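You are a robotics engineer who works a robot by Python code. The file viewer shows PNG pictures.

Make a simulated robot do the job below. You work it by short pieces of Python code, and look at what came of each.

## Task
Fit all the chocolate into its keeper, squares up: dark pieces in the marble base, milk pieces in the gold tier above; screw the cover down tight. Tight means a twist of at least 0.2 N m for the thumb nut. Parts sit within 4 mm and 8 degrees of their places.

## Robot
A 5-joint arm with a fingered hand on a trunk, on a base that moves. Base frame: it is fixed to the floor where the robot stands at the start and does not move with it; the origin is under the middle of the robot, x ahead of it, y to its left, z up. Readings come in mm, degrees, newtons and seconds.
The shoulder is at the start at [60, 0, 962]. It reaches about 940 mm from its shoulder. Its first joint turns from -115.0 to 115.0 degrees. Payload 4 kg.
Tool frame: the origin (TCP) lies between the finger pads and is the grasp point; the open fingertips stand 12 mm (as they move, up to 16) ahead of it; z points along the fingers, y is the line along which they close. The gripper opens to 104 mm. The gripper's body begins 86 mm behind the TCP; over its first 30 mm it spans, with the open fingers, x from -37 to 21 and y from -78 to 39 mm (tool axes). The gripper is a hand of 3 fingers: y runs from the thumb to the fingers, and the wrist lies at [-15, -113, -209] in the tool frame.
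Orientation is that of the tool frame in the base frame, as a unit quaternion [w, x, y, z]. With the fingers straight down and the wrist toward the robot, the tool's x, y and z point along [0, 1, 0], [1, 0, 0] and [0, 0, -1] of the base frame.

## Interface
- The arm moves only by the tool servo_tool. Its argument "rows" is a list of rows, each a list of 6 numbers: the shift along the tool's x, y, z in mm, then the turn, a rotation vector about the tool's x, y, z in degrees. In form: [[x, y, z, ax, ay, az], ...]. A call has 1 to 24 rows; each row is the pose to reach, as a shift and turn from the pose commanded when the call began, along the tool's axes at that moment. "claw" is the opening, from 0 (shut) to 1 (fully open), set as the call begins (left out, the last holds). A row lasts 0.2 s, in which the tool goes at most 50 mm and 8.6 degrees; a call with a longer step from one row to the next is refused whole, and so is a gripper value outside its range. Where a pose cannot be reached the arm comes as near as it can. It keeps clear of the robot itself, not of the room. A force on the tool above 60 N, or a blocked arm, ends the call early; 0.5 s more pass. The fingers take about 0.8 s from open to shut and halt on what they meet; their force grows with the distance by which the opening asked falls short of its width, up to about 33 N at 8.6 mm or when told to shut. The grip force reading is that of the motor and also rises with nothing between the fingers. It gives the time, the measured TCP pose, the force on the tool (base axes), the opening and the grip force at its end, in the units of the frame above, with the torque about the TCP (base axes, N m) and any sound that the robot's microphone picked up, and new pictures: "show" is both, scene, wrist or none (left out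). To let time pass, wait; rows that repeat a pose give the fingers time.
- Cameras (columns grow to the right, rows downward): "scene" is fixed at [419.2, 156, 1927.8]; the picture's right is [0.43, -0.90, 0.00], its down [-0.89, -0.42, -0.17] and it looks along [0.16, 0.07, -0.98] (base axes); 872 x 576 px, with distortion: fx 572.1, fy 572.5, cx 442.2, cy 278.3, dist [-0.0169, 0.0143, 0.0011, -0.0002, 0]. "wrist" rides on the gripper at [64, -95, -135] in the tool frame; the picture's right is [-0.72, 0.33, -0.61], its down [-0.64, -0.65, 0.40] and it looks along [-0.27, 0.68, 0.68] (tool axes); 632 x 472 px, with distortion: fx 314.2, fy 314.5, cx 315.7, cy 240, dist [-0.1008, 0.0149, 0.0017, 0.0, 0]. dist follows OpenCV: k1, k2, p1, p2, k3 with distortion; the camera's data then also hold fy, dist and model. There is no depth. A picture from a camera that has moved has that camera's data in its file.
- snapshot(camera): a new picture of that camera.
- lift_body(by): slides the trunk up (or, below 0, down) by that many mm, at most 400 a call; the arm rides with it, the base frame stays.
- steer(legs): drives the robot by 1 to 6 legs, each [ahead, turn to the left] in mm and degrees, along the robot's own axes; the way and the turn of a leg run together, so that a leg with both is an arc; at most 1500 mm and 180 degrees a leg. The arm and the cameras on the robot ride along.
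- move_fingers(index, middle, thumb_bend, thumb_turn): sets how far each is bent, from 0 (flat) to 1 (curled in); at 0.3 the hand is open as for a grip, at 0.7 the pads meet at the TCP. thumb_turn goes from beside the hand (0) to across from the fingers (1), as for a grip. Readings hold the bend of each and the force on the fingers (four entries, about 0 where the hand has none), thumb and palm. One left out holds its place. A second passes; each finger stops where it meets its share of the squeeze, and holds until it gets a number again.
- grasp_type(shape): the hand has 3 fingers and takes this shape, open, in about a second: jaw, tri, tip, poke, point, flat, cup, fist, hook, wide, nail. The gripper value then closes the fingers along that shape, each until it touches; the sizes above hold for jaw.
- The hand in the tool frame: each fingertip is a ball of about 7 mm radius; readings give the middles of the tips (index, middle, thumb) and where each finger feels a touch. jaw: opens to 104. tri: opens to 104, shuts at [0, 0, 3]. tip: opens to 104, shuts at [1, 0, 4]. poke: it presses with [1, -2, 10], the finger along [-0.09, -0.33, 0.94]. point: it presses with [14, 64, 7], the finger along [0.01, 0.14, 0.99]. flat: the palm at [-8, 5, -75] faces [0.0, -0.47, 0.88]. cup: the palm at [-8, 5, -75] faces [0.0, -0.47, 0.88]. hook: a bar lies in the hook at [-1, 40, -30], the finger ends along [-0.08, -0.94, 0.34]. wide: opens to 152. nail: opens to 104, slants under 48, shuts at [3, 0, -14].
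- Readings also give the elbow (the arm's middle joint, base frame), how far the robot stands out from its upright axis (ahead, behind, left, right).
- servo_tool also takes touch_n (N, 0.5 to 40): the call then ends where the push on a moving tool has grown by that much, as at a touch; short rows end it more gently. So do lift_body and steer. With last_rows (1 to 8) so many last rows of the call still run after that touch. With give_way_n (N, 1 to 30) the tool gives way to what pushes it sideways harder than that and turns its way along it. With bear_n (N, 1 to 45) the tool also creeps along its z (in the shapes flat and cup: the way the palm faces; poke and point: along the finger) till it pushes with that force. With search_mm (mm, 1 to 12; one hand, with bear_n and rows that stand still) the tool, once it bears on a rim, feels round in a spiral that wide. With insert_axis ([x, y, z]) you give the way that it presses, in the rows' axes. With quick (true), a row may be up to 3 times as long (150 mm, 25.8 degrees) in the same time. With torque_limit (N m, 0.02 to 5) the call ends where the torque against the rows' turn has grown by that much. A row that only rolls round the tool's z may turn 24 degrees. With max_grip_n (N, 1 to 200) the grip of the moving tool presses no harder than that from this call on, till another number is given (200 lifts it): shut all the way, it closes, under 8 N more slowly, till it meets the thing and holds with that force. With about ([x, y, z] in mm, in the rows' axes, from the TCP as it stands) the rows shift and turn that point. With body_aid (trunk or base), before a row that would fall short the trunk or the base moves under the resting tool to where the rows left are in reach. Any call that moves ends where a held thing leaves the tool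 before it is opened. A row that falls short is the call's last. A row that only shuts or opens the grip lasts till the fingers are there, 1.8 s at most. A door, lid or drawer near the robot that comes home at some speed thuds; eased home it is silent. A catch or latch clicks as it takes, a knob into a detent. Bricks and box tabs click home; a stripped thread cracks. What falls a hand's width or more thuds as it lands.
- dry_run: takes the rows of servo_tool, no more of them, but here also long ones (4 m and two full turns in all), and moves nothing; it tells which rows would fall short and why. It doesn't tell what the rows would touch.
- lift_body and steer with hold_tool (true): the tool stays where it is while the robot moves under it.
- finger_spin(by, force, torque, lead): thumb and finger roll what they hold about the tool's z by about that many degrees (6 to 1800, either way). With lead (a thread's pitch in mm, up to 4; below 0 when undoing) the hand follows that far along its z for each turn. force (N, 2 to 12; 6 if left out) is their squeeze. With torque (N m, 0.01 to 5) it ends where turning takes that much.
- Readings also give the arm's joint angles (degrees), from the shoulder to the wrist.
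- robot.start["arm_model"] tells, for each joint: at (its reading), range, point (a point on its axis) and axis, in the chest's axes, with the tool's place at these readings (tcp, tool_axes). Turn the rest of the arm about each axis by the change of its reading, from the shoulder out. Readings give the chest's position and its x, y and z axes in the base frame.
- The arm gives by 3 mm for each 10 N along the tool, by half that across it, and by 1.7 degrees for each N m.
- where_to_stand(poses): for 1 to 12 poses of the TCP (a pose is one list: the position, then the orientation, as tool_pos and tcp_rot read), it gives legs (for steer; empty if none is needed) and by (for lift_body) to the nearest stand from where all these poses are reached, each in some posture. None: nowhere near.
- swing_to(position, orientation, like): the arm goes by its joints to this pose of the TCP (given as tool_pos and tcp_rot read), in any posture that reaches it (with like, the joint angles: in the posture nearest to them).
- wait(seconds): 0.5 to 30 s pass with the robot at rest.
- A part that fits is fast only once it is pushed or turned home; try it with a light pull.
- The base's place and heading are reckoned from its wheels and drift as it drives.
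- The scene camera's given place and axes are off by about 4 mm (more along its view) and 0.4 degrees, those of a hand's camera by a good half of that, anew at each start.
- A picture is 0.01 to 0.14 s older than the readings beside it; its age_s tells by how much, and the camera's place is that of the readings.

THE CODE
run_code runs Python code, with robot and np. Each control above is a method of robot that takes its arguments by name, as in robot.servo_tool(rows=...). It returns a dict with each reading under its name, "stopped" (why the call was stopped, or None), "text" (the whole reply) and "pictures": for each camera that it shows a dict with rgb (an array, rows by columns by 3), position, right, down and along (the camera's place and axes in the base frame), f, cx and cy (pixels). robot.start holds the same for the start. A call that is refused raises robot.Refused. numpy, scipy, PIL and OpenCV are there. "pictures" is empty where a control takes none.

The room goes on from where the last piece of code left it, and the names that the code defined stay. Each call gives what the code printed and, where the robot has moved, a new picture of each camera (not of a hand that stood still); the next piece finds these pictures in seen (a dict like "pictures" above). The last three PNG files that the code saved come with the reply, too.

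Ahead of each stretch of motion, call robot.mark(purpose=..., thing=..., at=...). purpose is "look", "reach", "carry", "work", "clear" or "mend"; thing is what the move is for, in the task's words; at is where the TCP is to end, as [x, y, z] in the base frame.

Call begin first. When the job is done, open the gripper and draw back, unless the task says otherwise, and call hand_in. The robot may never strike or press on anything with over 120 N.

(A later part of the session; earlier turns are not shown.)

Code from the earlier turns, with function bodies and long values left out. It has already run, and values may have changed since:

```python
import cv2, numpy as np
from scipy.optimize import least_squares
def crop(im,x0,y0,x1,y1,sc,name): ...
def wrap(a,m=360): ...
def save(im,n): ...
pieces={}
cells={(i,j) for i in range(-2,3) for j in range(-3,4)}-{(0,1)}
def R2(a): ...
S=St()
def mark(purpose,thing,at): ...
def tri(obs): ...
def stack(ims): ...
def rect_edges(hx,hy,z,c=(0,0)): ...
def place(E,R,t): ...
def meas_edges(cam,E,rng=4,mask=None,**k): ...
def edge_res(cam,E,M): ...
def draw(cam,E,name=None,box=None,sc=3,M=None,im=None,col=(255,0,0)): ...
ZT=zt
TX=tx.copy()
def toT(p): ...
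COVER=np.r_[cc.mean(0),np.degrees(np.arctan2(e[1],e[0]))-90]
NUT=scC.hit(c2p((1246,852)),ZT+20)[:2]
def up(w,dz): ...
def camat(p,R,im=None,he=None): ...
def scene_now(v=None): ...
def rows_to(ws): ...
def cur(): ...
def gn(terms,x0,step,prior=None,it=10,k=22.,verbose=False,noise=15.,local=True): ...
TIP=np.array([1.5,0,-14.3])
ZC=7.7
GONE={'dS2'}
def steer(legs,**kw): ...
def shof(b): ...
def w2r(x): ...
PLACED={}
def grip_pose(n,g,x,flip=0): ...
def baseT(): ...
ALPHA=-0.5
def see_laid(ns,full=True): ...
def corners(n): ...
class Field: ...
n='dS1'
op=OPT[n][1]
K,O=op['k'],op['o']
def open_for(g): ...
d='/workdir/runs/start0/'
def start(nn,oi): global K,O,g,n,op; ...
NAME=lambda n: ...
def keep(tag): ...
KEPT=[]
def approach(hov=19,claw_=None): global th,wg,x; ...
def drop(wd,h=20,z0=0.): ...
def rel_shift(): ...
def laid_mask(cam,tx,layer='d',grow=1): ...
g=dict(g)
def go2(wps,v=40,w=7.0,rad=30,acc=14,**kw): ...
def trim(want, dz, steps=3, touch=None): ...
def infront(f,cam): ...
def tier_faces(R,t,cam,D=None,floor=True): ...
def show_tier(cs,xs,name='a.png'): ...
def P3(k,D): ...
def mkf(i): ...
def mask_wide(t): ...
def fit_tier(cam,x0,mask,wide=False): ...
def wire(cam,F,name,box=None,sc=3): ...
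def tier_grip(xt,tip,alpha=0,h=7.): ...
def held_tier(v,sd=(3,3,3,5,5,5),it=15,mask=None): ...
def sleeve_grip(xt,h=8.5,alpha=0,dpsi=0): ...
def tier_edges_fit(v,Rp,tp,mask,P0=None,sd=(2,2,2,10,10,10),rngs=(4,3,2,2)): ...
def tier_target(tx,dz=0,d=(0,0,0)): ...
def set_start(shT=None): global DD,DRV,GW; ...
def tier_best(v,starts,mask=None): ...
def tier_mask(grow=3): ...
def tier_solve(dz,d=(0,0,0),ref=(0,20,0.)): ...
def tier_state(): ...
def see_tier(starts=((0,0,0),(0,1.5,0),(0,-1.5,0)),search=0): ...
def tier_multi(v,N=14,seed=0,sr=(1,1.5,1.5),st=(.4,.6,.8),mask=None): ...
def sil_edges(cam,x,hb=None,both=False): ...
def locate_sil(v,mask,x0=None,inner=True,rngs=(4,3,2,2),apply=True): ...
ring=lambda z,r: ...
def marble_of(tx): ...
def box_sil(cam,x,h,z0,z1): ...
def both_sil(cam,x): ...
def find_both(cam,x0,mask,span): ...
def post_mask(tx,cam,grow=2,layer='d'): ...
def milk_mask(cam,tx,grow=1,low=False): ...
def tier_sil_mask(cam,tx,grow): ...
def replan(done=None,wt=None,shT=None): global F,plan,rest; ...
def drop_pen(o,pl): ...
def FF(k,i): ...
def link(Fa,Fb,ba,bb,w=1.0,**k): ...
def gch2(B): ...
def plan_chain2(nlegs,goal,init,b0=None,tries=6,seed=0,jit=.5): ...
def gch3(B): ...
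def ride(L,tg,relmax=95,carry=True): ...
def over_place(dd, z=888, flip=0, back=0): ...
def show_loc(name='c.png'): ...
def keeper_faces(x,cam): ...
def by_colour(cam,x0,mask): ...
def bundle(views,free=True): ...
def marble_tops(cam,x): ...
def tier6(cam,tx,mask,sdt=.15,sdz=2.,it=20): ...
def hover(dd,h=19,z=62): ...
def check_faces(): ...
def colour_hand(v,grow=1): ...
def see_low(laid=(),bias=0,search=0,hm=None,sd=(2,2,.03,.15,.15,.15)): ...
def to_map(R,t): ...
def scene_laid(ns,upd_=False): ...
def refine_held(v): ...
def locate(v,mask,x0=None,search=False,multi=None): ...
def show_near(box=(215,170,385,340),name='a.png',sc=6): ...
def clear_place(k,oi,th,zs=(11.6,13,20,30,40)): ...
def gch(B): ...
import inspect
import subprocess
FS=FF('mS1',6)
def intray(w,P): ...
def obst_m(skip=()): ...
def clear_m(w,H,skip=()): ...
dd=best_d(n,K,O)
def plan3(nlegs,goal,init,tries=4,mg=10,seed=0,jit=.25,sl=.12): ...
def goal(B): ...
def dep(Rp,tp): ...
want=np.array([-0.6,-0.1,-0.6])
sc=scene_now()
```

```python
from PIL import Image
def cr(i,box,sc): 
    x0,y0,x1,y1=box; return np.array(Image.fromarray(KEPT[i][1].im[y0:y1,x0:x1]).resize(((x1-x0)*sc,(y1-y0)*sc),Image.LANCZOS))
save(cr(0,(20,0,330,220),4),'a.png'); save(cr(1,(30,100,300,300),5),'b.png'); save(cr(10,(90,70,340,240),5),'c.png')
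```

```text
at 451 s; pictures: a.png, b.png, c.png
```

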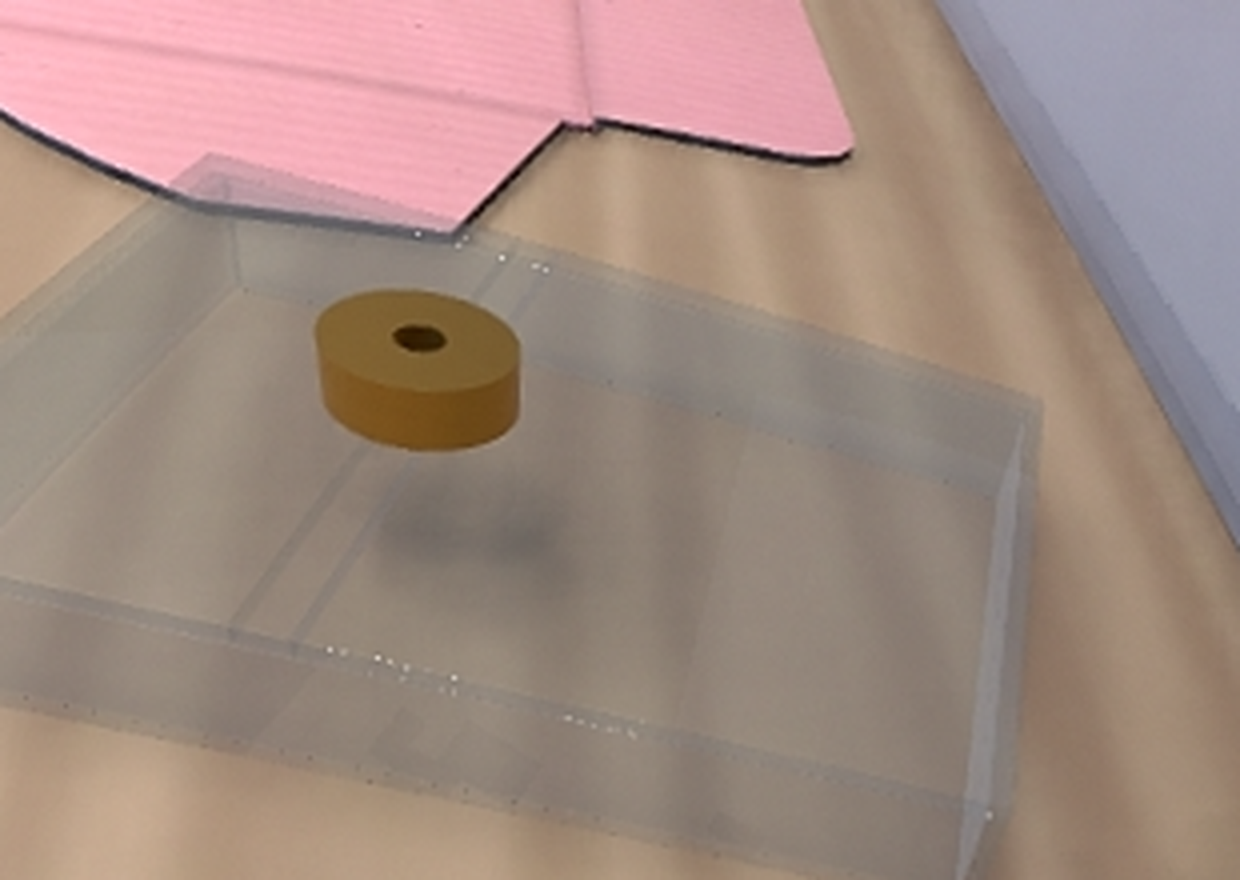

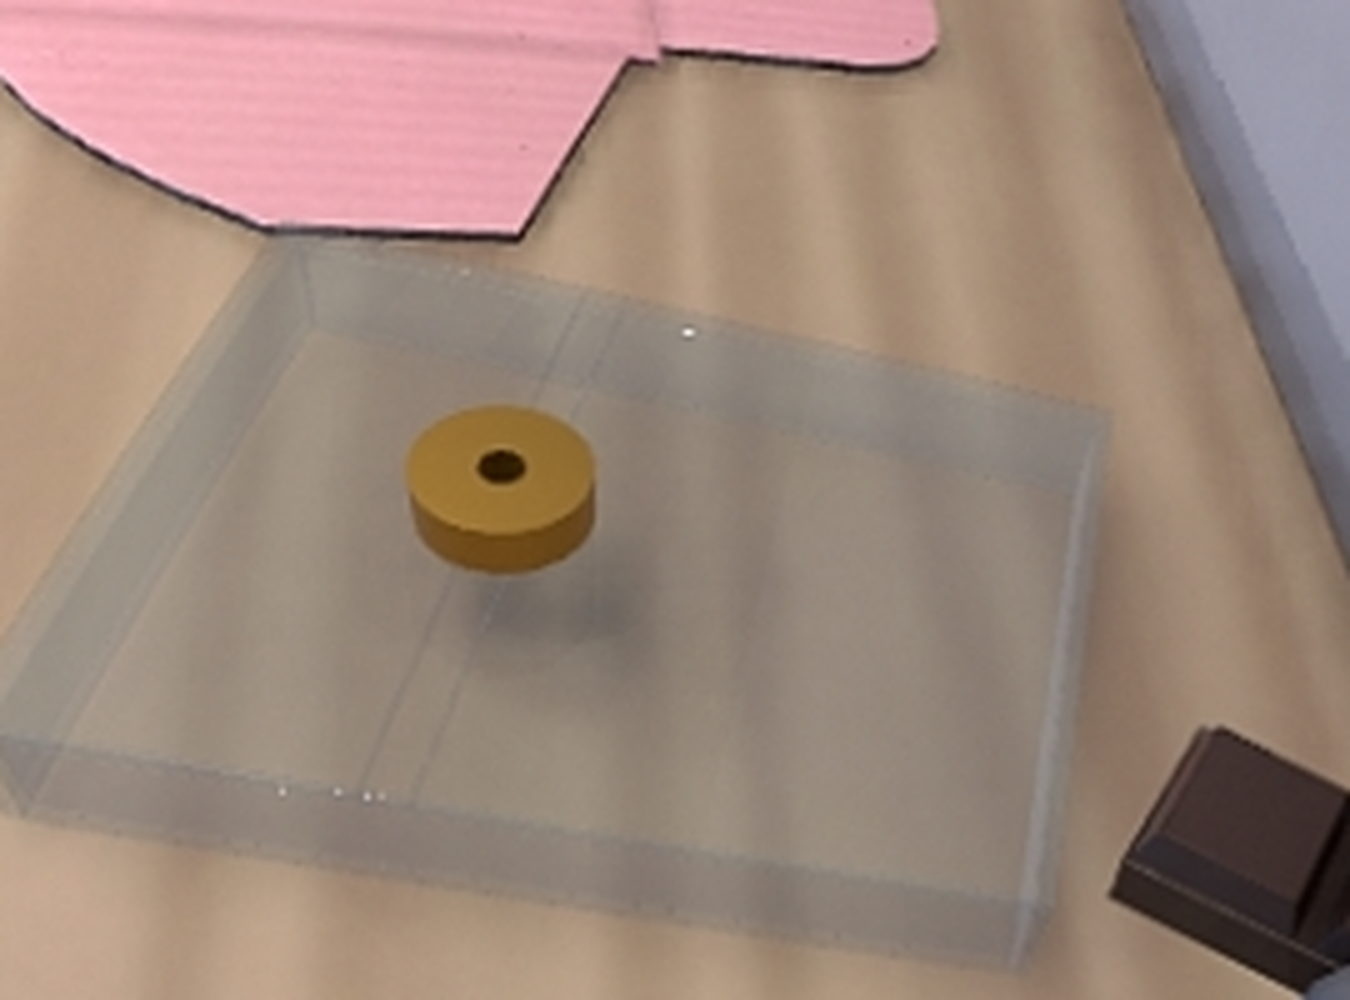

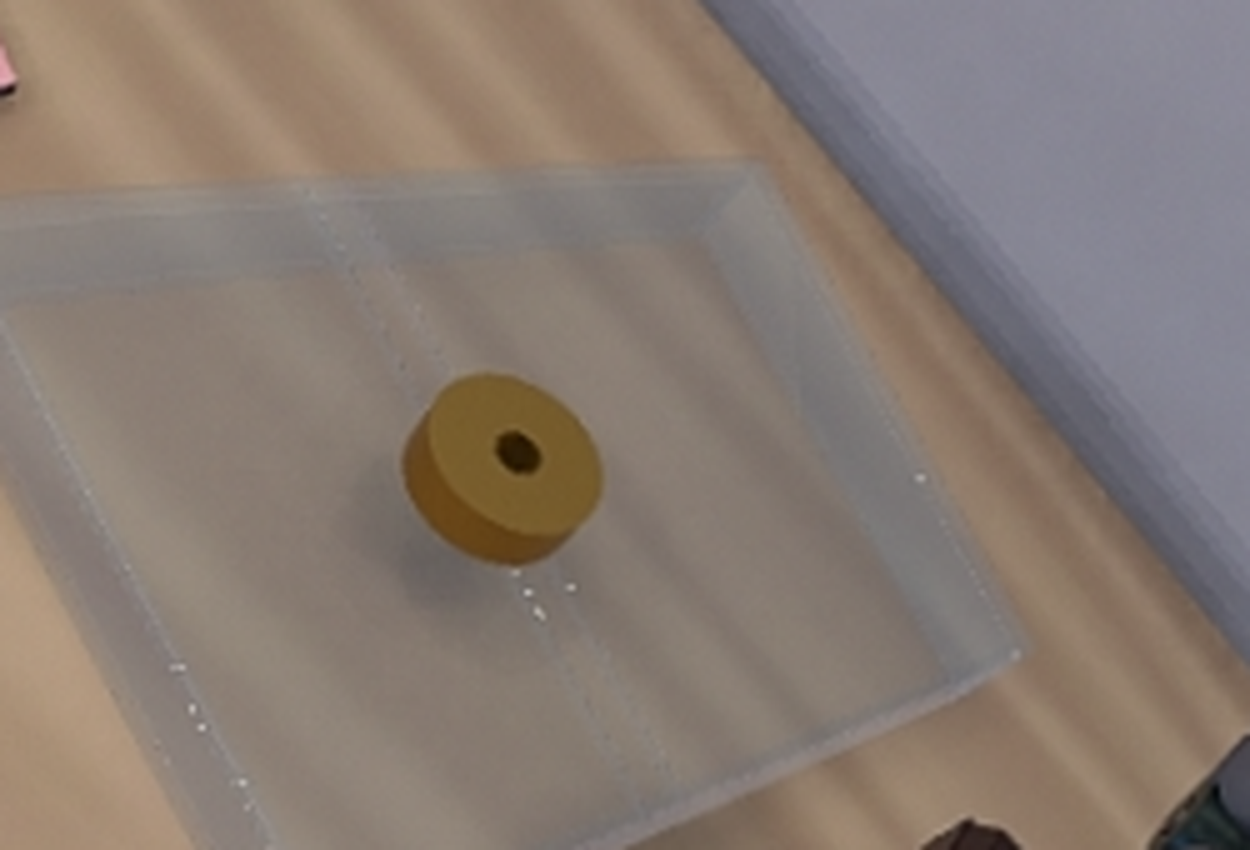

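```python
def px(c,o,s): return np.array(o)+(np.array(c,float)+.5)/s-.5
# cover frame: origin on the table under the hole; +y toward the near (short) end, like the tray; x = y turned by -90
def cov_pts(D):
    hx,hy,H,t,off,hb=D; yn,yf=hy-off,-hy-off
    return dict(nlT=(-hx,yn,H),nrT=(hx,yn,H),flT=(-hx,yf,H),frT=(hx,yf,H),nlB=(-hx,yn,0),nrB=(hx,yn,0),flB=(-hx,yf,0),frB=(hx,yf,0),
                nrI=(hx-t,yn-t,0),frI=(hx-t,yf+t,0),hole=(0,0,H+hb))
obs=[(KEPT[1][1],(30,100),5,dict(frT=(1112,412),flT=(1056,905),nrT=(278,222),flB=(1020,972),nlB=(22,820),nrI=(312,332),frI=(1075,492),hole=(501,467))),
     (KEPT[0][1],(20,0),4,dict(nrT=(212,152),frT=(1042,402),flT=(1012,822),nrI=(243,287),frI=(997,497),hole=(419,338))),
     (KEPT[10][1],(90,70),5,dict(frT=(760,160),flT=(1028,655),frI=(708,237),hole=(518,452))),
     (sc,(280,85),8,dict(frT=(433,88),flT=(812,297),nrT=(108,575),nlT=(490,795),nlB=(505,820),hole=(410,477)))]
def Rz3(a): R=np.eye(3); R[:2,:2]=R2(a); return R
def res(x):
    out=[]
    for i,(cam,o,s,P) in enumerate(obs):
        C=cov_pts(x[3:9]); dx=x[9+3*[0,0,1,2][i]:12+3*[0,0,1,2][i]] if i<3 else np.zeros(3)
        for k,c in P.items(): out+=list(cam.proj(Rz3(x[2])@np.array(C[k],float)+np.r_[x[:2],ZT]+dx)-px(c,o,s))
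    return np.r_[out,x[9:]/1.5]
o=least_squares(res,np.r_[750,555,85.7,59.5,79,25,3,20,10,np.zeros(6)]); print(o.x.round(2),np.abs(o.fun).max(),o.fun.round(1))
print(np.sqrt(np.diag(np.linalg.inv(o.jac.T@o.jac))).round(2)*.4)
```

```text
[749.13 556.25  85.07  57.56  76.75  22.74   2.39  20.69  11.23   1.44   0.36   0.62   1.29  -2.25   0.01] 4.160682603074349 [-1.8 -0.2 -2.3  0.2  0.5  0.4  0.2  0.1 -4.2 -0.2 -1.1 -0.5 -1.4  0.3 -2.  -0.5  2.3  2.3  1.2  0.5  1.9 -2.4  0.5  0.8  1.8  0.9  1.5  0.1 -0.6 -0.1  1.5
 -1.1 -2.1 -0.1  0.2  0.5  0.1  0.  -0.  -0.1  0.7 -0.5  0.8 -1.   0.8 -0.4  0.4  0.5  1.   0.2  0.4  0.9 -1.5  0. ]
[0.32 0.29 0.06 0.14 0.14 0.26 0.22 0.19 0.26 0.3  0.36 0.32 0.44 0.33 0.42]
at 451 s; pictures: none, as the robot has not moved
```

```python
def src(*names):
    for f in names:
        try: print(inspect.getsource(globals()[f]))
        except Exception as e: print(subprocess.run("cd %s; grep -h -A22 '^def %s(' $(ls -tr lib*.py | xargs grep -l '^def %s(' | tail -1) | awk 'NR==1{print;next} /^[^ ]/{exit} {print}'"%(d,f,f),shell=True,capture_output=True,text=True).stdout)
src('meas_edges','edge_res','rect_edges','place','draw','tri','keep','camat','to_map','snap')
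```

```text
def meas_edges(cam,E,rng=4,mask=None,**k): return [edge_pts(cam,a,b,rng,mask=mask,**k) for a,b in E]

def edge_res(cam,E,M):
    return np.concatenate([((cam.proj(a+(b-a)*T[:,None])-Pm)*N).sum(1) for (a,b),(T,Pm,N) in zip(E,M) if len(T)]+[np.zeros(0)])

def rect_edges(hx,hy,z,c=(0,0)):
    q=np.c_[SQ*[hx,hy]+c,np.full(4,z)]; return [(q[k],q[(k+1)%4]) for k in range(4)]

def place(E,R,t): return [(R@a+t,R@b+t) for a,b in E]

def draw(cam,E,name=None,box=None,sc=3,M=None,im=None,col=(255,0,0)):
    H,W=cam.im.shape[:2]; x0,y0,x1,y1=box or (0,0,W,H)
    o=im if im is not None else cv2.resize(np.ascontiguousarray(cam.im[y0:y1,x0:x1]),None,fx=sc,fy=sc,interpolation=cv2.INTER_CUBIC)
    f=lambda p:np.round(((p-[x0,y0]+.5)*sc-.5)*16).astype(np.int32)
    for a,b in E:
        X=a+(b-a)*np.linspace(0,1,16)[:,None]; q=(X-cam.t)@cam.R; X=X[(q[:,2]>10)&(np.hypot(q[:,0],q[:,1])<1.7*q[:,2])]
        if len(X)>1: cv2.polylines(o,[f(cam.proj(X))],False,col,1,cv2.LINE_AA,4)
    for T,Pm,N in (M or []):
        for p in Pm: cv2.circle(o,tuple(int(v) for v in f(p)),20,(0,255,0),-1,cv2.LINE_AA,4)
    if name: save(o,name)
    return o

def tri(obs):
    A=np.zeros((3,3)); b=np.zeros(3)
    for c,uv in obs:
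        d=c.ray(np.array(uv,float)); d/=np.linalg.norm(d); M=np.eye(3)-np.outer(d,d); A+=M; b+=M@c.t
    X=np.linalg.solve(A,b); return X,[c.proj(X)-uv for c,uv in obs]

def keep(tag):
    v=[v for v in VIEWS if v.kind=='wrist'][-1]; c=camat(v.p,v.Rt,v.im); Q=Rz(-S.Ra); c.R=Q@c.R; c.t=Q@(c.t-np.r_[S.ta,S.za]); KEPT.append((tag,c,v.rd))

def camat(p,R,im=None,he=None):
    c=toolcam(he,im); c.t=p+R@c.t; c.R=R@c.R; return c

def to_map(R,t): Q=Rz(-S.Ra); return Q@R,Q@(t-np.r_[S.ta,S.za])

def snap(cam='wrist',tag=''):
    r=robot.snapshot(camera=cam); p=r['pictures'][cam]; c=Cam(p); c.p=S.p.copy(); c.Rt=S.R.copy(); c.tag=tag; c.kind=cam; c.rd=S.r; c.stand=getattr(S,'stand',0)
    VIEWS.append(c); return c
at 451 s; pictures: none, as the robot has not moved
```

```python
from scipy.spatial.transform import Rotation as Rot
src('edge_pts')
def circ(r,z,m=16,a0=0,a1=360,c=(0,0)):
    a=np.radians(np.linspace(a0,a1,m+1)); P=np.c_[r*np.cos(a)+c[0],r*np.sin(a)+c[1],np.full(m+1,z)]; return [(P[i],P[i+1]) for i in range(m)]
def cov_edges(D,cl,boss=True,inner=True):
    # edges that show against the background; cl: the camera in the cover's frame
    hx,hy,H,t,off,hb,rb,rh=D; c=np.array([0,-off]); E=[]; top=rect_edges(hx,hy,H,c); bot=rect_edges(hx,hy,0,c); inn=rect_edges(hx-t,hy-t,0,c)
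    for k in range(4):
        mid=(top[k][0]+top[k][1])[:2]/2; nrm=mid-c; nrm/=np.linalg.norm(nrm); near=(cl[:2]-mid)@nrm>0
        E+=[bot[k]] if near else [top[k]]+([inn[k]] if inner else [])
    return E
def boss_pts(D,cl):
    hx,hy,H,t,off,hb,rb,rh=D; az=np.degrees(np.arctan2(cl[1],cl[0])); 
    def arc(r,z,a0,a1,m): a=np.radians(az+np.linspace(a0,a1,m)); return np.c_[r*np.cos(a),r*np.sin(a),np.full(m,z)],np.c_[-np.sin(a),np.cos(a),np.zeros(m)]
    L=[arc(rb,H+hb,100,260,20),arc(rb,H+hb,-70,70,16),arc(rb,H,-75,75,18),arc(rh,H+hb,0,345,16)]
    return np.vstack([l[0] for l in L]),np.vstack([l[1] for l in L])
from scipy.ndimage import map_coordinates, gaussian_filter
def snap_pts(cam,P,Tn,rng=2.5,mask=None,thr=6):
    # nearest strong colour edge across each model point
    p=cam.proj(P); q=cam.proj(P+Tn*.2)-p; q/=np.linalg.norm(q,axis=1)[:,None]; N=np.c_[-q[:,1],q[:,0]]; s=np.arange(-rng-.5,rng+.51,.25)
    X=p[:,None]+N[:,None]*s[None,:,None]; im=cam.im.astype(float); V=np.stack([map_coordinates(gaussian_filter(im[...,k],.5),[X[...,1],X[...,0]],order=3,mode='nearest') for k in range(3)],-1)
    G=np.linalg.norm(V[:,4:]-V[:,:-4],axis=-1); s2=s[2:-2]; i=(G*np.exp(-(s2/rng)**2*.4)).argmax(1); j=np.clip(i,1,len(s2)-2); ar=np.arange(len(p)); a,b,c=G[ar,j-1],G[ar,j],G[ar,j+1]
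    off=s2[j]+np.clip(.5*(a-c)/np.minimum(a-2*b+c,-1e-6),-1,1)*.25; H_,W_=im.shape[:2]; ok=(b>thr)&(i==j)&(p[:,0]>3)&(p[:,0]<W_-4)&(p[:,1]>3)&(p[:,1]<H_-4)&(((P-cam.t)@cam.R)[:,2]>20)
    if mask is not None: pi=np.clip(p.round().astype(int),0,[W_-1,H_-1]); ok&=mask[pi[:,1],pi[:,0]]
    return p+N*off[:,None],N,ok
def seg_pts(E,m=24,lo=.06): 
    t=np.linspace(lo,1-lo,m)[:,None]; return np.vstack([a+(b-a)*t for a,b in E]),np.vstack([np.tile((b-a)/np.linalg.norm(b-a),(m,1)) for a,b in E])
def cov_model(D,cl,inner=True):
    a,b=seg_pts(cov_edges(D,cl,inner=inner)); c,e=boss_pts(D,cl); return np.vstack([a,c]),np.vstack([b,e])
cams=[KEPT[1][1],KEPT[0][1],KEPT[10][1],KEPT[18][1],KEPT[6][1],sc]
def cpose(x,i):
    e=x[11+6*i:17+6*i]; return Rot.from_rotvec(np.radians(e[3:])).as_matrix()@Rz3(x[2]),np.r_[x[:2],ZT]+e[:3]
x=np.r_[o.x[:9],14,3.4,np.zeros(6*len(cams))]; x[11:14]=x[17:20]=o.x[9:12]; x[23:26]=o.x[12:15]
cls=[cpose(x,i)[0].T@(c.t-cpose(x,i)[1]) for i,c in enumerate(cams)]
sdv=np.r_[np.tile([2,2,1.5,.2,.2,.3],len(cams)-1),[.3,.3,.7,.05,.05,.05]]
for rng in (6,4,3,2,1.5,1.5):
    M=[]
    for i,c in enumerate(cams):
        R,t=cpose(x,i); P,Tn=cov_model(x[3:11],cls[i]); M.append(snap_pts(c,P@R.T+t,Tn@R.T,rng if i<5 else min(rng,1.2),thr=4))
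    def res(x):
        out=[]
        for i,c in enumerate(cams):
            R,t=cpose(x,i); P,Tn=cov_model(x[3:11],cls[i]); q,N,ok=M[i]; out.append((((c.proj(P@R.T+t)-q)*N).sum(1))[ok]/.3)
        return np.r_[np.concatenate(out),x[11:]/sdv*3]
    oo=least_squares(res,x,loss='soft_l1'); x=oo.x; print(rng,x[:11].round(2),np.median(np.abs(oo.fun))*.3)
print(x[11:].reshape(-1,6).round(2)); XC=x.copy()
for i,nm,box in [(0,'a.png',(20,120,290,310)),(2,'b.png',(50,80,330,300))]:
    R,t=cpose(x,i); D=x[3:11]; E=rect_edges(D[0],D[1],D[2],(0,-D[4]))+rect_edges(D[0],D[1],0,(0,-D[4]))+rect_edges(D[0]-D[3],D[1]-D[3],0,(0,-D[4]))+circ(D[6],D[2]+D[5])+circ(D[6],D[2])+circ(D[7],D[2]+D[5])
    draw(cams[i],place(E,R,t),nm,box,5,M=[(0,M[i][0][M[i][2]],0)])
```

```text
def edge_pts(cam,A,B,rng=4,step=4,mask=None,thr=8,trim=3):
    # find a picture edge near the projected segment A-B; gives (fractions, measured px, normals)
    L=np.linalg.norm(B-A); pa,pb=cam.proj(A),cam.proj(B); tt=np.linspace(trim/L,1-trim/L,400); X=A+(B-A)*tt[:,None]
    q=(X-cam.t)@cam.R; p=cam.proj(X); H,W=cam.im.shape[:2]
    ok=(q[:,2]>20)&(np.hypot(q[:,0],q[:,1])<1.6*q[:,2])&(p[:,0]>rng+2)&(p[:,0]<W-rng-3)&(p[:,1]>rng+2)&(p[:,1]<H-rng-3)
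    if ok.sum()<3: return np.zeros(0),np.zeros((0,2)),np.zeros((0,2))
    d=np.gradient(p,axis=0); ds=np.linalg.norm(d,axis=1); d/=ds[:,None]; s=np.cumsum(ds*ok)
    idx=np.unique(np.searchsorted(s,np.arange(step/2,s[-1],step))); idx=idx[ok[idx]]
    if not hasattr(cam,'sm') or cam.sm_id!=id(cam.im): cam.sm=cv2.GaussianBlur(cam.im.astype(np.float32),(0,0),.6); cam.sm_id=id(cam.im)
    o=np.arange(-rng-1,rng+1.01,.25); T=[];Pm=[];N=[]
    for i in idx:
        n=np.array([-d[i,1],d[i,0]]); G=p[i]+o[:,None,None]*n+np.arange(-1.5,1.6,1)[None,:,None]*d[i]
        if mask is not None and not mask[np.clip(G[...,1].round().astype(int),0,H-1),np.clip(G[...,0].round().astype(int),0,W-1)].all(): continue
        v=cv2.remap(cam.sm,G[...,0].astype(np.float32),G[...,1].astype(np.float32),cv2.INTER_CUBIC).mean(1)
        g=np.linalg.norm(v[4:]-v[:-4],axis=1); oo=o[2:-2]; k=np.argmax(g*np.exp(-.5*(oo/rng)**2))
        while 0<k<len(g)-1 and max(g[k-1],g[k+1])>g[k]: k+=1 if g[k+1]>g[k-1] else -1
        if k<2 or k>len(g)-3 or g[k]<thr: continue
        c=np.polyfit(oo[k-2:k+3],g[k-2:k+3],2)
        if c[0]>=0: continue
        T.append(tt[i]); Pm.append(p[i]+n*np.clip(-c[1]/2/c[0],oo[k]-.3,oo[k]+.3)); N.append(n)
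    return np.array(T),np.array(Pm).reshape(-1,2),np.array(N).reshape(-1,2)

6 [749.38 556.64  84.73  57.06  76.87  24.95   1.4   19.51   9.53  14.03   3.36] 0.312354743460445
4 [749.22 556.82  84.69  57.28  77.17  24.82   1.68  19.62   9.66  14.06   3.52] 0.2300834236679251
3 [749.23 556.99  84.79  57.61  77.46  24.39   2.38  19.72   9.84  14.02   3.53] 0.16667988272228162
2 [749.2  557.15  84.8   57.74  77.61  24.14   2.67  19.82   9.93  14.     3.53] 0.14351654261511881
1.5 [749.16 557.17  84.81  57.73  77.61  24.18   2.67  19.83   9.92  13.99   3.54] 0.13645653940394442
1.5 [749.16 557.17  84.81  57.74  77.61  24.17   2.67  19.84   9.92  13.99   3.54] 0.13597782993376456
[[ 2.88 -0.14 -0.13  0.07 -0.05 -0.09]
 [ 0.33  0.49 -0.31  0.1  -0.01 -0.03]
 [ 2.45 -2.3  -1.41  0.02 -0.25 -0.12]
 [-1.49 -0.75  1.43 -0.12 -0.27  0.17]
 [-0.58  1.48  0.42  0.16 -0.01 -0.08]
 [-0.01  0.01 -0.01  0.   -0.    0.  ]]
at 451 s; pictures: a.png, b.png
```

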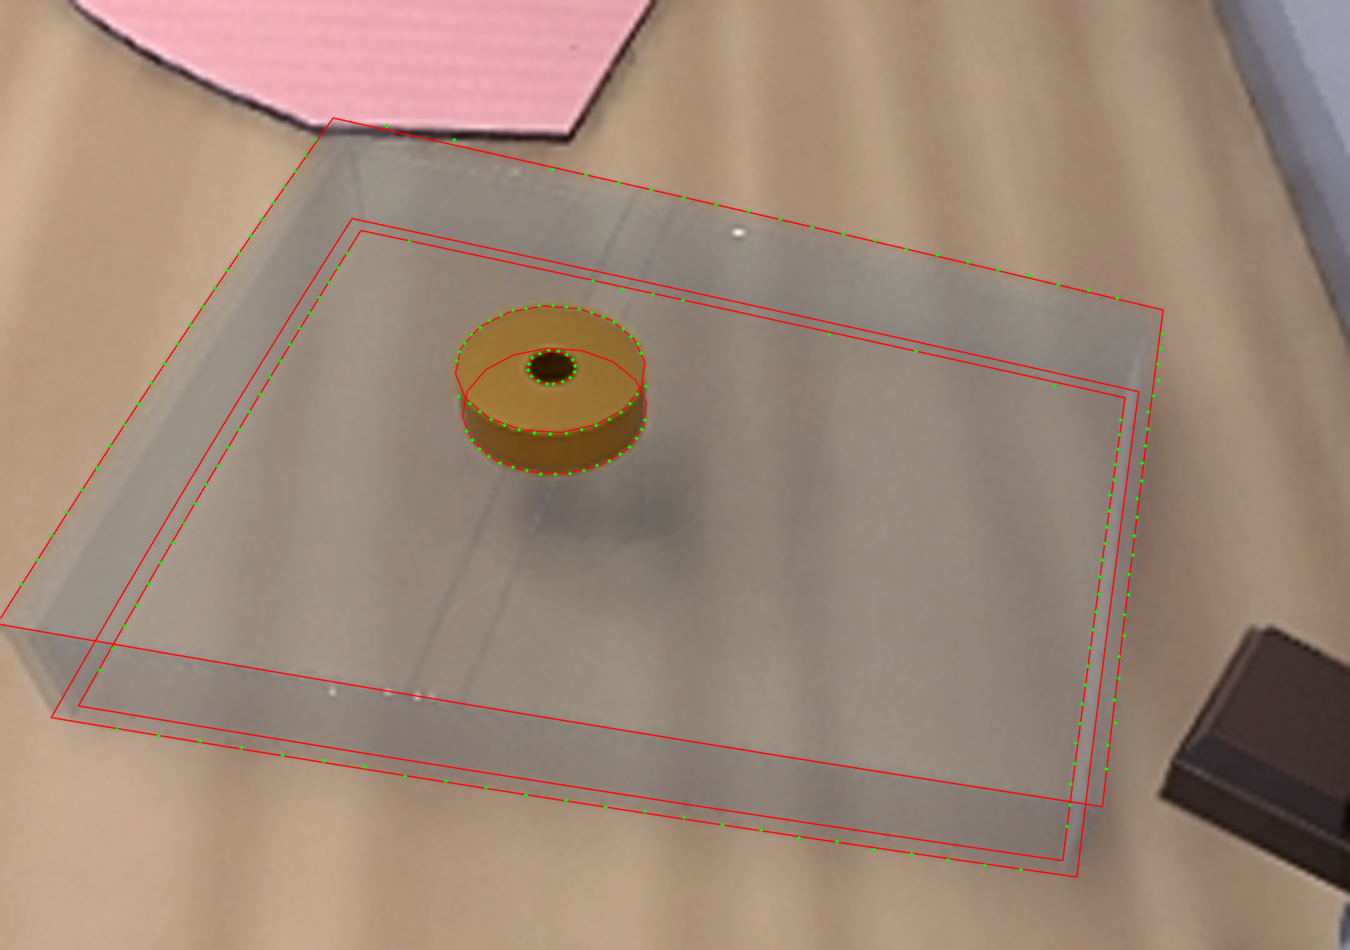

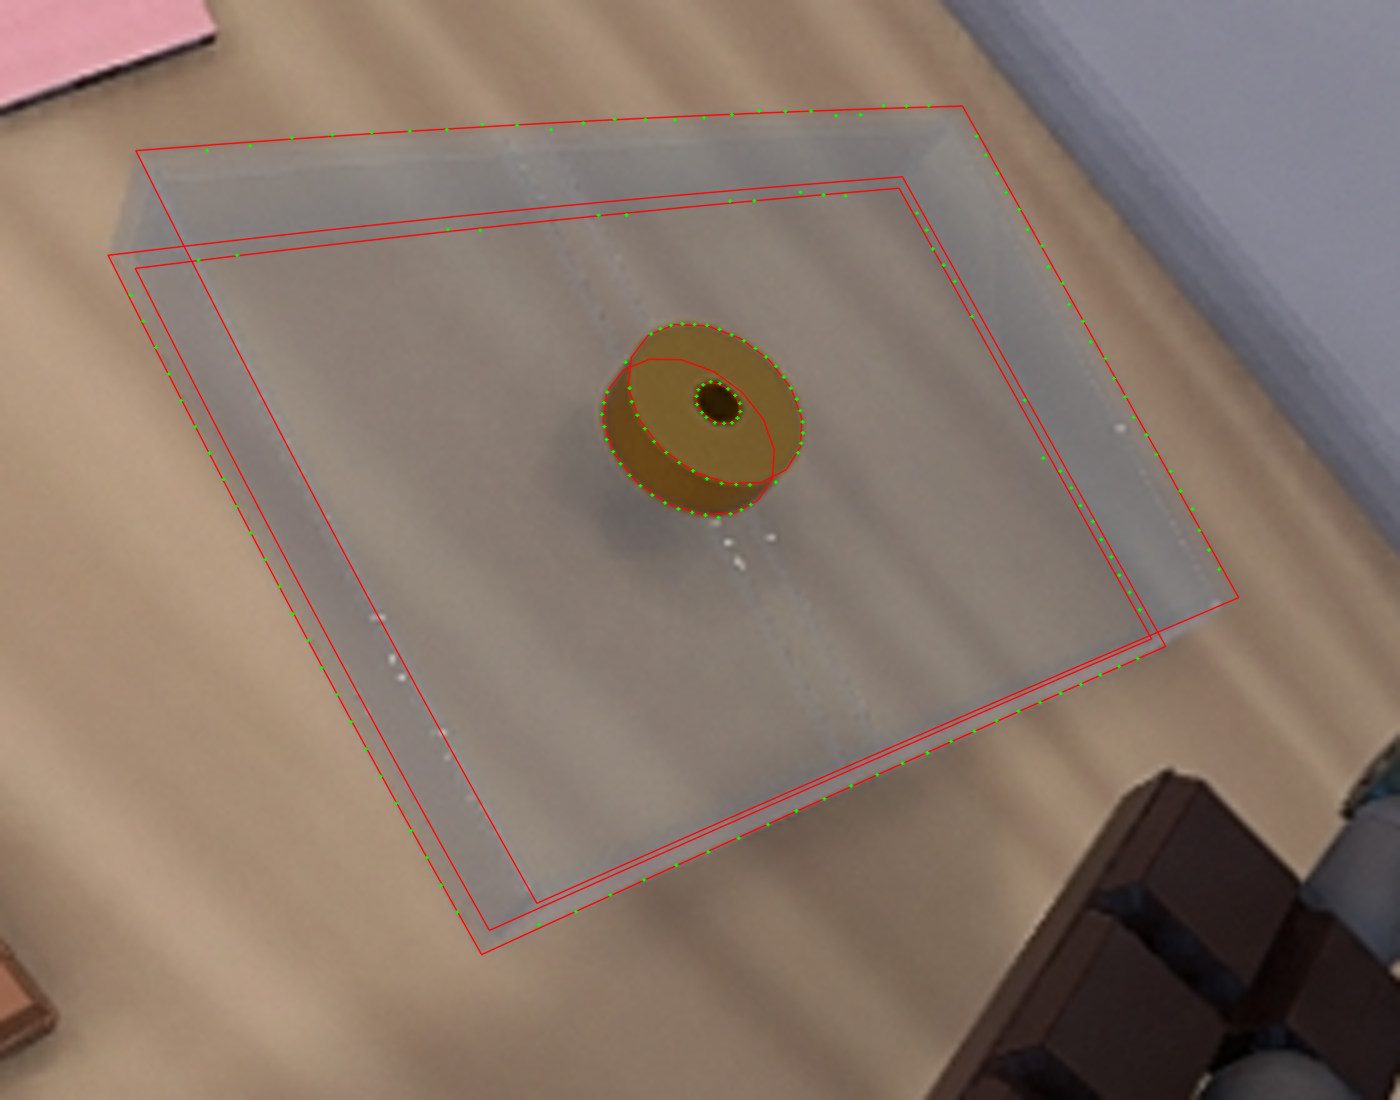

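```python
CD=np.array([57.75,77.7,24.2,2.7,20,10,14,3.5]); CV=np.array([749.6,556.9,84.8,ZT])
print(subprocess.run("cd %s; grep -h -A14 '^class Field' lib*.py | awk 'NR==1{print;next} /^def /{next} {print}' | head -40"%d,shell=True,capture_output=True,text=True).stdout)
src('pick_ref','place_ref','solve_grasp','grip_pose','touch_down','close','open_for','shoulder_line'); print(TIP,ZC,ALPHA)
```

```text
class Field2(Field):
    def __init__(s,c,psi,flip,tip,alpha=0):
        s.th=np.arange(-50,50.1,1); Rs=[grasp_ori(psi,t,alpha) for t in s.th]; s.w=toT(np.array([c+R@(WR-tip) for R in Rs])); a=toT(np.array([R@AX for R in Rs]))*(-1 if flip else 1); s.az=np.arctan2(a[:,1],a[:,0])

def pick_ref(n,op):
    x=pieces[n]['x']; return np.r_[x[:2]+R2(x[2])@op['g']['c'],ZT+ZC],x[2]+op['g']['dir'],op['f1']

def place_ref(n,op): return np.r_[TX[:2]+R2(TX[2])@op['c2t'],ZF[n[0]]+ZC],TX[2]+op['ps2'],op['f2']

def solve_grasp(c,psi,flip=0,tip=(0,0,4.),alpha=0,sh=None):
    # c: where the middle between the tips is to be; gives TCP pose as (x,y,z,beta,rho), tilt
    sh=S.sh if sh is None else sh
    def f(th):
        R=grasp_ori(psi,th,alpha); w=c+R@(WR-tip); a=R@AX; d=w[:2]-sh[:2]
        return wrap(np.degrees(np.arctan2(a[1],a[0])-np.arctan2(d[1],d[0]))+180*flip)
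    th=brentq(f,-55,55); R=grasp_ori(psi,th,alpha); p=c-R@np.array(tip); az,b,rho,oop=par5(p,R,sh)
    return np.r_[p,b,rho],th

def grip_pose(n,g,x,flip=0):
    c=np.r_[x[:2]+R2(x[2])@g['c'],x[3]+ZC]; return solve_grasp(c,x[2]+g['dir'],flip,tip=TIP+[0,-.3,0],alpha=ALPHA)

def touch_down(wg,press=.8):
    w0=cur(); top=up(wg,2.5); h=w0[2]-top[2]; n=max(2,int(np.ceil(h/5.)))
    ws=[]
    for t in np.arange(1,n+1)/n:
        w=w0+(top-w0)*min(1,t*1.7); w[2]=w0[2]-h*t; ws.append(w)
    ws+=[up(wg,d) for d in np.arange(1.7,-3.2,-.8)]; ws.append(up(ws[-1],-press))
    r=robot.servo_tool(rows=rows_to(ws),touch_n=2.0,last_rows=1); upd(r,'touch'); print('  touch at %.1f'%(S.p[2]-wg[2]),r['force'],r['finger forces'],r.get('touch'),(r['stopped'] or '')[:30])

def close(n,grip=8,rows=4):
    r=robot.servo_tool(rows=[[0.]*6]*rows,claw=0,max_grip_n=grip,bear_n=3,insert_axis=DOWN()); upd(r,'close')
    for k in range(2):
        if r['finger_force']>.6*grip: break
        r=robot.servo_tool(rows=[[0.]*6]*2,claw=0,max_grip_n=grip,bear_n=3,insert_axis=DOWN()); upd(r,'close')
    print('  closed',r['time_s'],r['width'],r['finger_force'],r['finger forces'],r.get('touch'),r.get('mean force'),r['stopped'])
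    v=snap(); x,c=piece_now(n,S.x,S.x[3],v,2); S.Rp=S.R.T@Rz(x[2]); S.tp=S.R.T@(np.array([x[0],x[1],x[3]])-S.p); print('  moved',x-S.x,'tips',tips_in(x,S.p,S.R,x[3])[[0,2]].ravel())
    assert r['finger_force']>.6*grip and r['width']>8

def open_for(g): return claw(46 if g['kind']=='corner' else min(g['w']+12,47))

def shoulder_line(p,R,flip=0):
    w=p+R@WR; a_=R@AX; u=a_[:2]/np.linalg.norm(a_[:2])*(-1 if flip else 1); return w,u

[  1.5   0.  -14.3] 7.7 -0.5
at 451 s; pictures: none, as the robot has not moved
```

```python
def cov_fields(dl):
    psi=CV[2]-90+dl; post=np.r_[TX[:2]+R2(TX[2])@[0,20],TX[3]+CD[2]+ZC]
    return Field(np.r_[CV[:2],ZT+CD[2]+ZC],psi,0),Field(post,psi+TX[2]-CV[2],0)
nutT=toT(NUT[:2]); print(nutT,toT(CV[:2]))
def mkgoal(dl,nut=True):
    FC=cov_fields(dl)
    def goal(B):
        v=nutT-shof(B[3]); rel=wrap(np.degrees(np.arctan2(v[1],v[0]))-B[3][2])
        return np.r_[link(*FS,B[0],B[1]),link(*FC,B[2],B[3]),nut*max(np.linalg.norm(v)-785,0)/4,nut*max(abs(rel)-95,0)]
    return goal,FC
RES={}
for dl in (6,14,22):
    goal,FC=mkgoal(dl)
    for nl,init in [([1,1,1,1],[[10,21],[-601,-77],[560,80],[-500,-60]]),([1,1,2,2],[[10,21],[-601,-77],[450,60],[100,40],[-100,-40],[-400,0]])]:
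        a=plan3(nl,goal,init,mg=9,tries=2); RES[dl,sum(nl)]=a; print('   ',dl,[np.round(F(shof(b)),1).tolist() for F,b in zip(FS+FC,a[1])])
```

```text
[ 674.24 -193.37] [856.38 372.36]
  cost 1083.7 [[17.0, 26.0], [-596.0, -82.0], [531.0, 85.0], [-573.0, -91.0]] ends [[110.0, -68.0, -50.0], [122.0, 478.0, -132.0], [124.0, -5.0, -47.0], [150.0, 508.0, -139.0]] sh [[149.0, -114.0], [81.0, 434.0], [164.0, -49.0], [105.0, 468.0]] goal {5: 0.7, 7: 0.9, 10: -0.8, 15: 9.2, 18: 5.4, 20: 18.5, 21: -9.3, 22: 22.0} clear [20.0, 17.0, 14.0, 10.0, 99.0, 144.0, 87.0, 42.0, 113.0, 121.0, 38.0, 86.0, 128.0, 65.0]
    6 [[-14.7, 650.4, 41.3], [-13.9, 674.8, -35.9], [42.2, 629.2, 29.2], [51.5, 573.0, -35.6]]
  cost 2173.0 [[17.0, 23.0], [-600.0, -76.0], [541.0, 59.0], [111.0, 40.0], [-0.0, 0.0], [-0.0, -0.0]] ends [[110.0, -69.0, -54.0], [129.0, 488.0, -130.0], [102.0, -105.0, -31.0], [102.0, -105.0, -31.0]] sh [[145.0, -117.0], [90.0, 442.0], [154.0, -136.0], [153.0, -136.0]] goal {15: 19.0, 20: 38.0, 21: -19.0} clear [20.0, 17.0, 14.0, 10.0, 97.0, 134.0, 78.0, 35.0, 108.0, 151.0, 120.0, 81.0, 57.0, 30.0, 9.0, 9.0, 9.0, 9.0, 9.0, 9.0, 9.0]
    6 [[-14.7, 655.0, 41.3], [-14.6, 672.0, -36.7], [52.0, 672.2, 34.2], [71.0, 496.0, 32.8]]
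  cost 371.0 [[18.0, 21.0], [-596.0, -73.0], [577.0, 75.0], [-549.0, -76.0]] ends [[110.0, -69.0, -56.0], [132.0, 486.0, -129.0], [117.0, -51.0, -54.0], [137.0, 459.0, -130.0]] sh [[144.0, -119.0], [95.0, 440.0], [152.0, -99.0], [98.0, 413.0]] goal {2: 1.3, 11: 2.7, 15: 0.6, 18: 1.9, 20: 9.5, 21: -8.9, 22: 13.0} clear [20.0, 17.0, 14.0, 10.0, 95.0, 128.0, 72.0, 31.0, 104.0, 125.0, 41.0, 85.0, 118.0, 64.0]
    14 [[-14.7, 657.3, 41.3], [-14.7, 666.6, -36.7], [33.6, 682.9, 31.6], [42.5, 563.2, -32.3]]
  cost 68.9 [[17.0, 23.0], [-600.0, -76.0], [606.0, 71.0], [24.0, 45.0], [-324.0, -123.0], [-343.0, 56.0]] ends [[110.0, -69.0, -54.0], [129.0, 488.0, -130.0], [105.0, -92.0, -14.0], [143.0, 477.0, -80.0]] sh [[145.0, -117.0], [90.0, 442.0], [163.0, -106.0], [153.0, 418.0]] goal {11: 0.8, 15: 1.7, 20: 4.9, 21: -3.2, 22: 4.5} clear [20.0, 17.0, 14.0, 10.0, 97.0, 134.0, 78.0, 37.0, 116.0, 149.0, 61.0, 27.0, 21.0, 14.0, 32.0, 114.0, 167.0, 119.0, 53.0, 12.0, 9.0]
    14 [[-14.7, 655.0, 41.3], [-14.6, 672.0, -36.7], [34.7, 675.0, 32.4], [37.9, 526.7, -35.0]]
  cost 191.7 [[11.0, 18.0], [-597.0, -69.0], [559.0, 73.0], [-482.0, -74.0]] ends [[107.0, -63.0, -58.0], [131.0, 498.0, -127.0], [127.0, -24.0, -54.0], [133.0, 426.0, -128.0]] sh [[139.0, -114.0], [95.0, 450.0], [162.0, -72.0], [96.0, 378.0]] goal {2: 2.3, 11: 2.1, 18: 1.9, 20: 0.7, 21: -10.9, 22: 7.0} clear [20.0, 18.0, 16.0, 14.0, 96.0, 125.0, 72.0, 30.0, 100.0, 113.0, 33.0, 68.0, 104.0, 58.0]
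    22 [[-15.1, 657.3, 40.7], [-15.2, 672.1, -37.5], [22.8, 680.3, 30.6], [33.7, 564.5, -29.8]]
  cost 38.7 [[17.0, 23.0], [-600.0, -76.0], [568.0, 71.0], [35.0, 43.0], [-290.0, -117.0], [-319.0, 53.0]] ends [[110.0, -69.0, -54.0], [129.0, 488.0, -130.0], [112.0, -64.0, -17.0], [144.0, 464.0, -81.0]] sh [[145.0, -117.0], [90.0, 442.0], [169.0, -81.0], [153.0, 404.0]] goal {11: 1.4, 21: -4.8, 22: 2.0} clear [20.0, 17.0, 14.0, 10.0, 97.0, 134.0, 78.0, 35.0, 110.0, 143.0, 71.0, 35.0, 26.0, 16.0, 29.0, 104.0, 146.0, 102.0, 45.0, 11.0, 9.0]
    22 [[-14.7, 655.0, 41.3], [-14.6, 672.0, -36.7], [23.6, 677.6, 31.3], [28.4, 538.4, -33.8]]
at 451 s; pictures: none, as the robot has not moved
```

```python
for dl in (8,13,18):
    goal,FC=mkgoal(dl)
    for nl,init in [([1,1,1,2],[[17,23],[-600,-76],[420,62],[-450,-10],[200,75]]),([1,1,1,3],[[17,23],[-600,-76],[420,62],[-400,-30],[0,60],[110,40]])]:
        a=plan3(nl,goal,init,mg=9,tries=2); RES[dl,sum(nl)]=a; print('   ',dl,[np.round(F(shof(b)),1).tolist() for F,b in zip(FS+FC,a[1])])
```

```text
cost 45.0 [[5.0, 13.0], [-583.0, -58.0], [470.0, 53.0], [-592.0, -19.0], [319.0, 101.0]] ends [[104.0, -58.0, -63.0], [125.0, 500.0, -121.0], [86.0, 48.0, -69.0], [188.0, 455.0, 13.0]] sh [[132.0, -111.0], [94.0, 449.0], [108.0, -7.0], [247.0, 469.0]] goal {2: 5.3, 10: -0.4, 11: 1.2, 20: 1.4, 21: -2.1, 22: 0.9} clear [20.0, 19.0, 19.0, 18.0, 94.0, 115.0, 70.0, 29.0, 85.0, 111.0, 75.0, 106.0, 157.0, 191.0, 195.0, 133.0, 96.0, 53.0]
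    8 [[-15.5, 660.6, 40.1], [-15.1, 672.5, -37.3], [32.3, 677.0, 24.9], [34.4, 488.8, -43.2]]
  cost 8.5 [[17.0, 22.0], [-601.0, -76.0], [430.0, 65.0], [-446.0, -34.0], [-47.0, 66.0], [247.0, 33.0]] ends [[110.0, -68.0, -54.0], [129.0, 489.0, -130.0], [76.0, 86.0, -65.0], [230.0, 491.0, 0.0]] sh [[145.0, -116.0], [91.0, 443.0], [102.0, 31.0], [290.0, 491.0]] goal {} clear [20.0, 17.0, 14.0, 11.0, 97.0, 134.0, 77.0, 29.0, 87.0, 120.0, 82.0, 108.0, 153.0, 152.0, 141.0, 141.0, 129.0, 147.0, 123.0, 79.0, 38.0]
    8 [[-14.7, 654.8, 41.2], [-14.7, 671.9, -36.8], [29.0, 672.0, 22.2], [29.1, 482.1, -47.3]]
  cost 8.7 [[17.0, 22.0], [-597.0, -77.0], [444.0, 70.0], [-709.0, -34.0], [435.0, 100.0]] ends [[110.0, -69.0, -54.0], [134.0, 484.0, -131.0], [89.0, 69.0, -61.0], [216.0, 479.0, 4.0]] sh [[145.0, -117.0], [95.0, 439.0], [117.0, 16.0], [276.0, 483.0]] goal {} clear [20.0, 17.0, 14.0, 10.0, 97.0, 132.0, 74.0, 25.0, 85.0, 118.0, 68.0, 120.0, 192.0, 216.0, 212.0, 156.0, 88.0, 44.0]
    13 [[-14.7, 655.1, 41.3], [-14.6, 666.1, -36.7], [24.9, 672.0, 23.7], [25.0, 494.4, -45.9]]
  cost 8.3 [[9.0, 22.0], [-600.0, -77.0], [435.0, 68.0], [-481.0, -12.0], [12.0, 61.0], [313.0, 14.0]] ends [[106.0, -61.0, -54.0], [134.0, 494.0, -131.0], [84.0, 88.0, -63.0], [230.0, 491.0, -0.0]] sh [[141.0, -110.0], [95.0, 449.0], [112.0, 35.0], [290.0, 491.0]] goal {} clear [20.0, 19.0, 17.0, 15.0, 100.0, 133.0, 74.0, 25.0, 84.0, 117.0, 73.0, 103.0, 159.0, 209.0, 235.0, 223.0, 233.0, 264.0, 218.0, 142.0, 66.0]
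    13 [[-15.2, 653.0, 40.6], [-15.1, 672.0, -37.4], [23.5, 672.0, 22.2], [23.5, 492.7, -47.4]]
  cost 8.7 [[17.0, 22.0], [-598.0, -77.0], [487.0, 75.0], [-748.0, -1.0], [572.0, 69.0]] ends [[110.0, -69.0, -54.0], [134.0, 484.0, -131.0], [106.0, 32.0, -56.0], [189.0, 453.0, 13.0]] sh [[145.0, -117.0], [95.0, 439.0], [140.0, -18.0], [248.0, 466.0]] goal {} clear [20.0, 17.0, 14.0, 10.0, 97.0, 132.0, 74.0, 27.0, 92.0, 122.0, 51.0, 121.0, 240.0, 358.0, 423.0, 320.0, 214.0, 64.0]
    18 [[-14.7, 655.1, 41.3], [-14.6, 666.2, -36.7], [22.7, 672.0, 26.5], [22.7, 508.0, -43.0]]
  cost 8.6 [[17.0, 22.0], [-600.0, -76.0], [425.0, 69.0], [-464.0, -44.0], [-25.0, 66.0], [220.0, 38.0]] ends [[110.0, -68.0, -54.0], [130.0, 488.0, -130.0], [91.0, 91.0, -61.0], [230.0, 491.0, -0.0]] sh [[145.0, -117.0], [91.0, 442.0], [120.0, 38.0], [290.0, 491.0]] goal {} clear [20.0, 17.0, 14.0, 10.0, 97.0, 134.0, 77.0, 28.0, 85.0, 116.0, 65.0, 97.0, 148.0, 138.0, 117.0, 129.0, 107.0, 114.0, 93.0, 59.0, 29.0]
    18 [[-14.7, 654.9, 41.2], [-14.7, 671.3, -36.7], [18.6, 672.0, 22.4], [18.7, 501.5, -47.2]]
at 451 s; pictures: none, as the robot has not moved
```

```python
start('mS1',6)
x=w2r(np.r_[pieces[n]['x'],ZT]); mark('reach',NAME(n),np.r_[x[:2],794].tolist())
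steer([[15,22]]); print(baseT(),S.r['stopped'])
wg,th=grip_pose(n,g,x,op['f1']); print(x,wg,th,cur(),open_for(g)*103.5)
print(robot.dry_run(rows=rows_to([up(wg,80),up(wg,19),wg]))['text'][:600])
print(g,cells(n) if 'cells' in globals() and callable(cells) else pieces[n])
```

```text
mS1 {'c': array([ 10., -20.]), 'dir': np.float64(69.44395478041653), 'w': np.float64(21.67601498127012), 'off': np.float64(0.0), 'kind': 'corner'} 3 [ 0 -2]
t 452.3 p [547.5, 463.5, 890.5] az 53.2 b 38.1 rho 11.8 oop 0.08 F [-0.6, -0.3, 0.6] w 22.9 ff 0.1 stop None base [117.5, -53.8, -36.4] ch [114.7, -52.1, 1042.2]
[107.17 -66.74 -54.12] None
[549.92 595.91   7.83 798.64] [567.64 576.74 792.91  39.95 -23.54] -14.862141745960178 [547.5  463.5  890.5   38.11  11.82] 46.0
every row is in reach
fingertips at the last pose, as now bent (base frame): [[566.0, 597.0, 805.0], [563.0, 573.0, 841.0], [557.0, 560.0, 806.0]]
{'c': array([ 10., -20.]), 'dir': np.float64(69.44395478041653), 'w': np.float64(21.67601498127012), 'off': np.float64(0.0), 'kind': 'corner'} {'g': array([[ 0,  0],
       [ 0, -1],
       [ 1, -1],
       [ 1, -2]]), 'c': array([608.23, 546.51]), 'yaw': np.float64(1.8743549629060905), 'x': array([605.36, 570.29,   3.23])}
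at 452 s; pictures: scene, wrist
```

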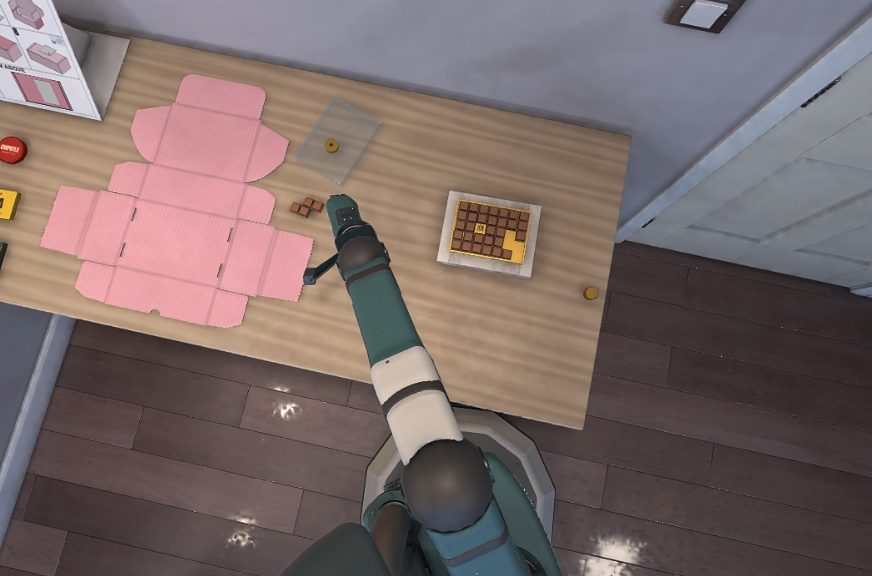

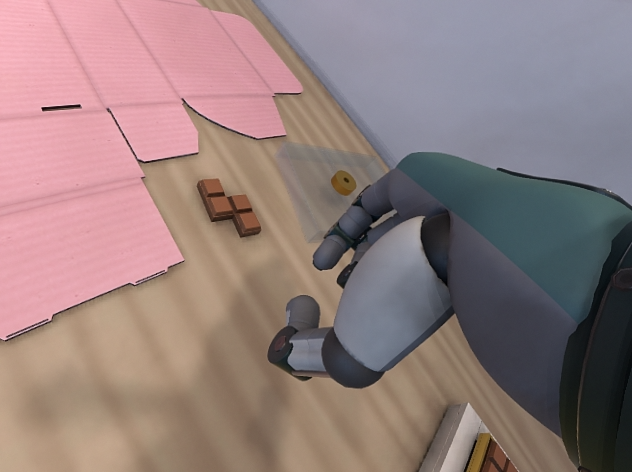

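```python
try: scene_laid(['mT','mZ1','mP','mI','mS2','mZ2','mL'])
except Exception as e: print('err',e)
approach()
```

```text
scene: tier [ 0.29  0.34 -0.03]
    mT [ 0.03 -1.16 -0.32] was [-0.28 -0.48 -0.48] 6.4
    mZ1 [-0.32  0.27 -1.9 ] was [-0.15  0.3  -1.6 ] 6.1
    mP [-0.47 -0.1  -0.71] was [-0.5   0.05 -0.9 ] 5.9
    mI [-0.3  -0.57 -0.94] was [-0.15 -0.4  -0.75] 6.1
    mS2 [ 0.16 -0.5  -0.98] was [ 0.2  -0.45 -0.8 ] 5.8
    mZ2 [-0.1  -0.   -0.86] was [ 0.2  0.5 -0.7] 6.3
    mL [0.22 0.33 0.36] was [ 0.7   0.15 -0.4 ] 6.7
t 454.9 p [567.6, 577.4, 812.6] az 58.7 b 39.9 rho -23.5 oop 0.14 F [0.3, -0.1, -0.9] w 45.6 ff 0.1 stop None base [117.4, -53.7, -36.5] ch [114.7, -51.9, 1042.2]
  seen mS1 [ 0.96 -4.51 -0.12  2.27] res 5.2 tips [ 20.55  13.27  24.44  -1.01 -43.26  24.73]
[  0.98  -5.21 -17.41   0.09  -0.16] -14.965832595662953
at 455 s; pictures: scene, wrist, c.png, b.png
```

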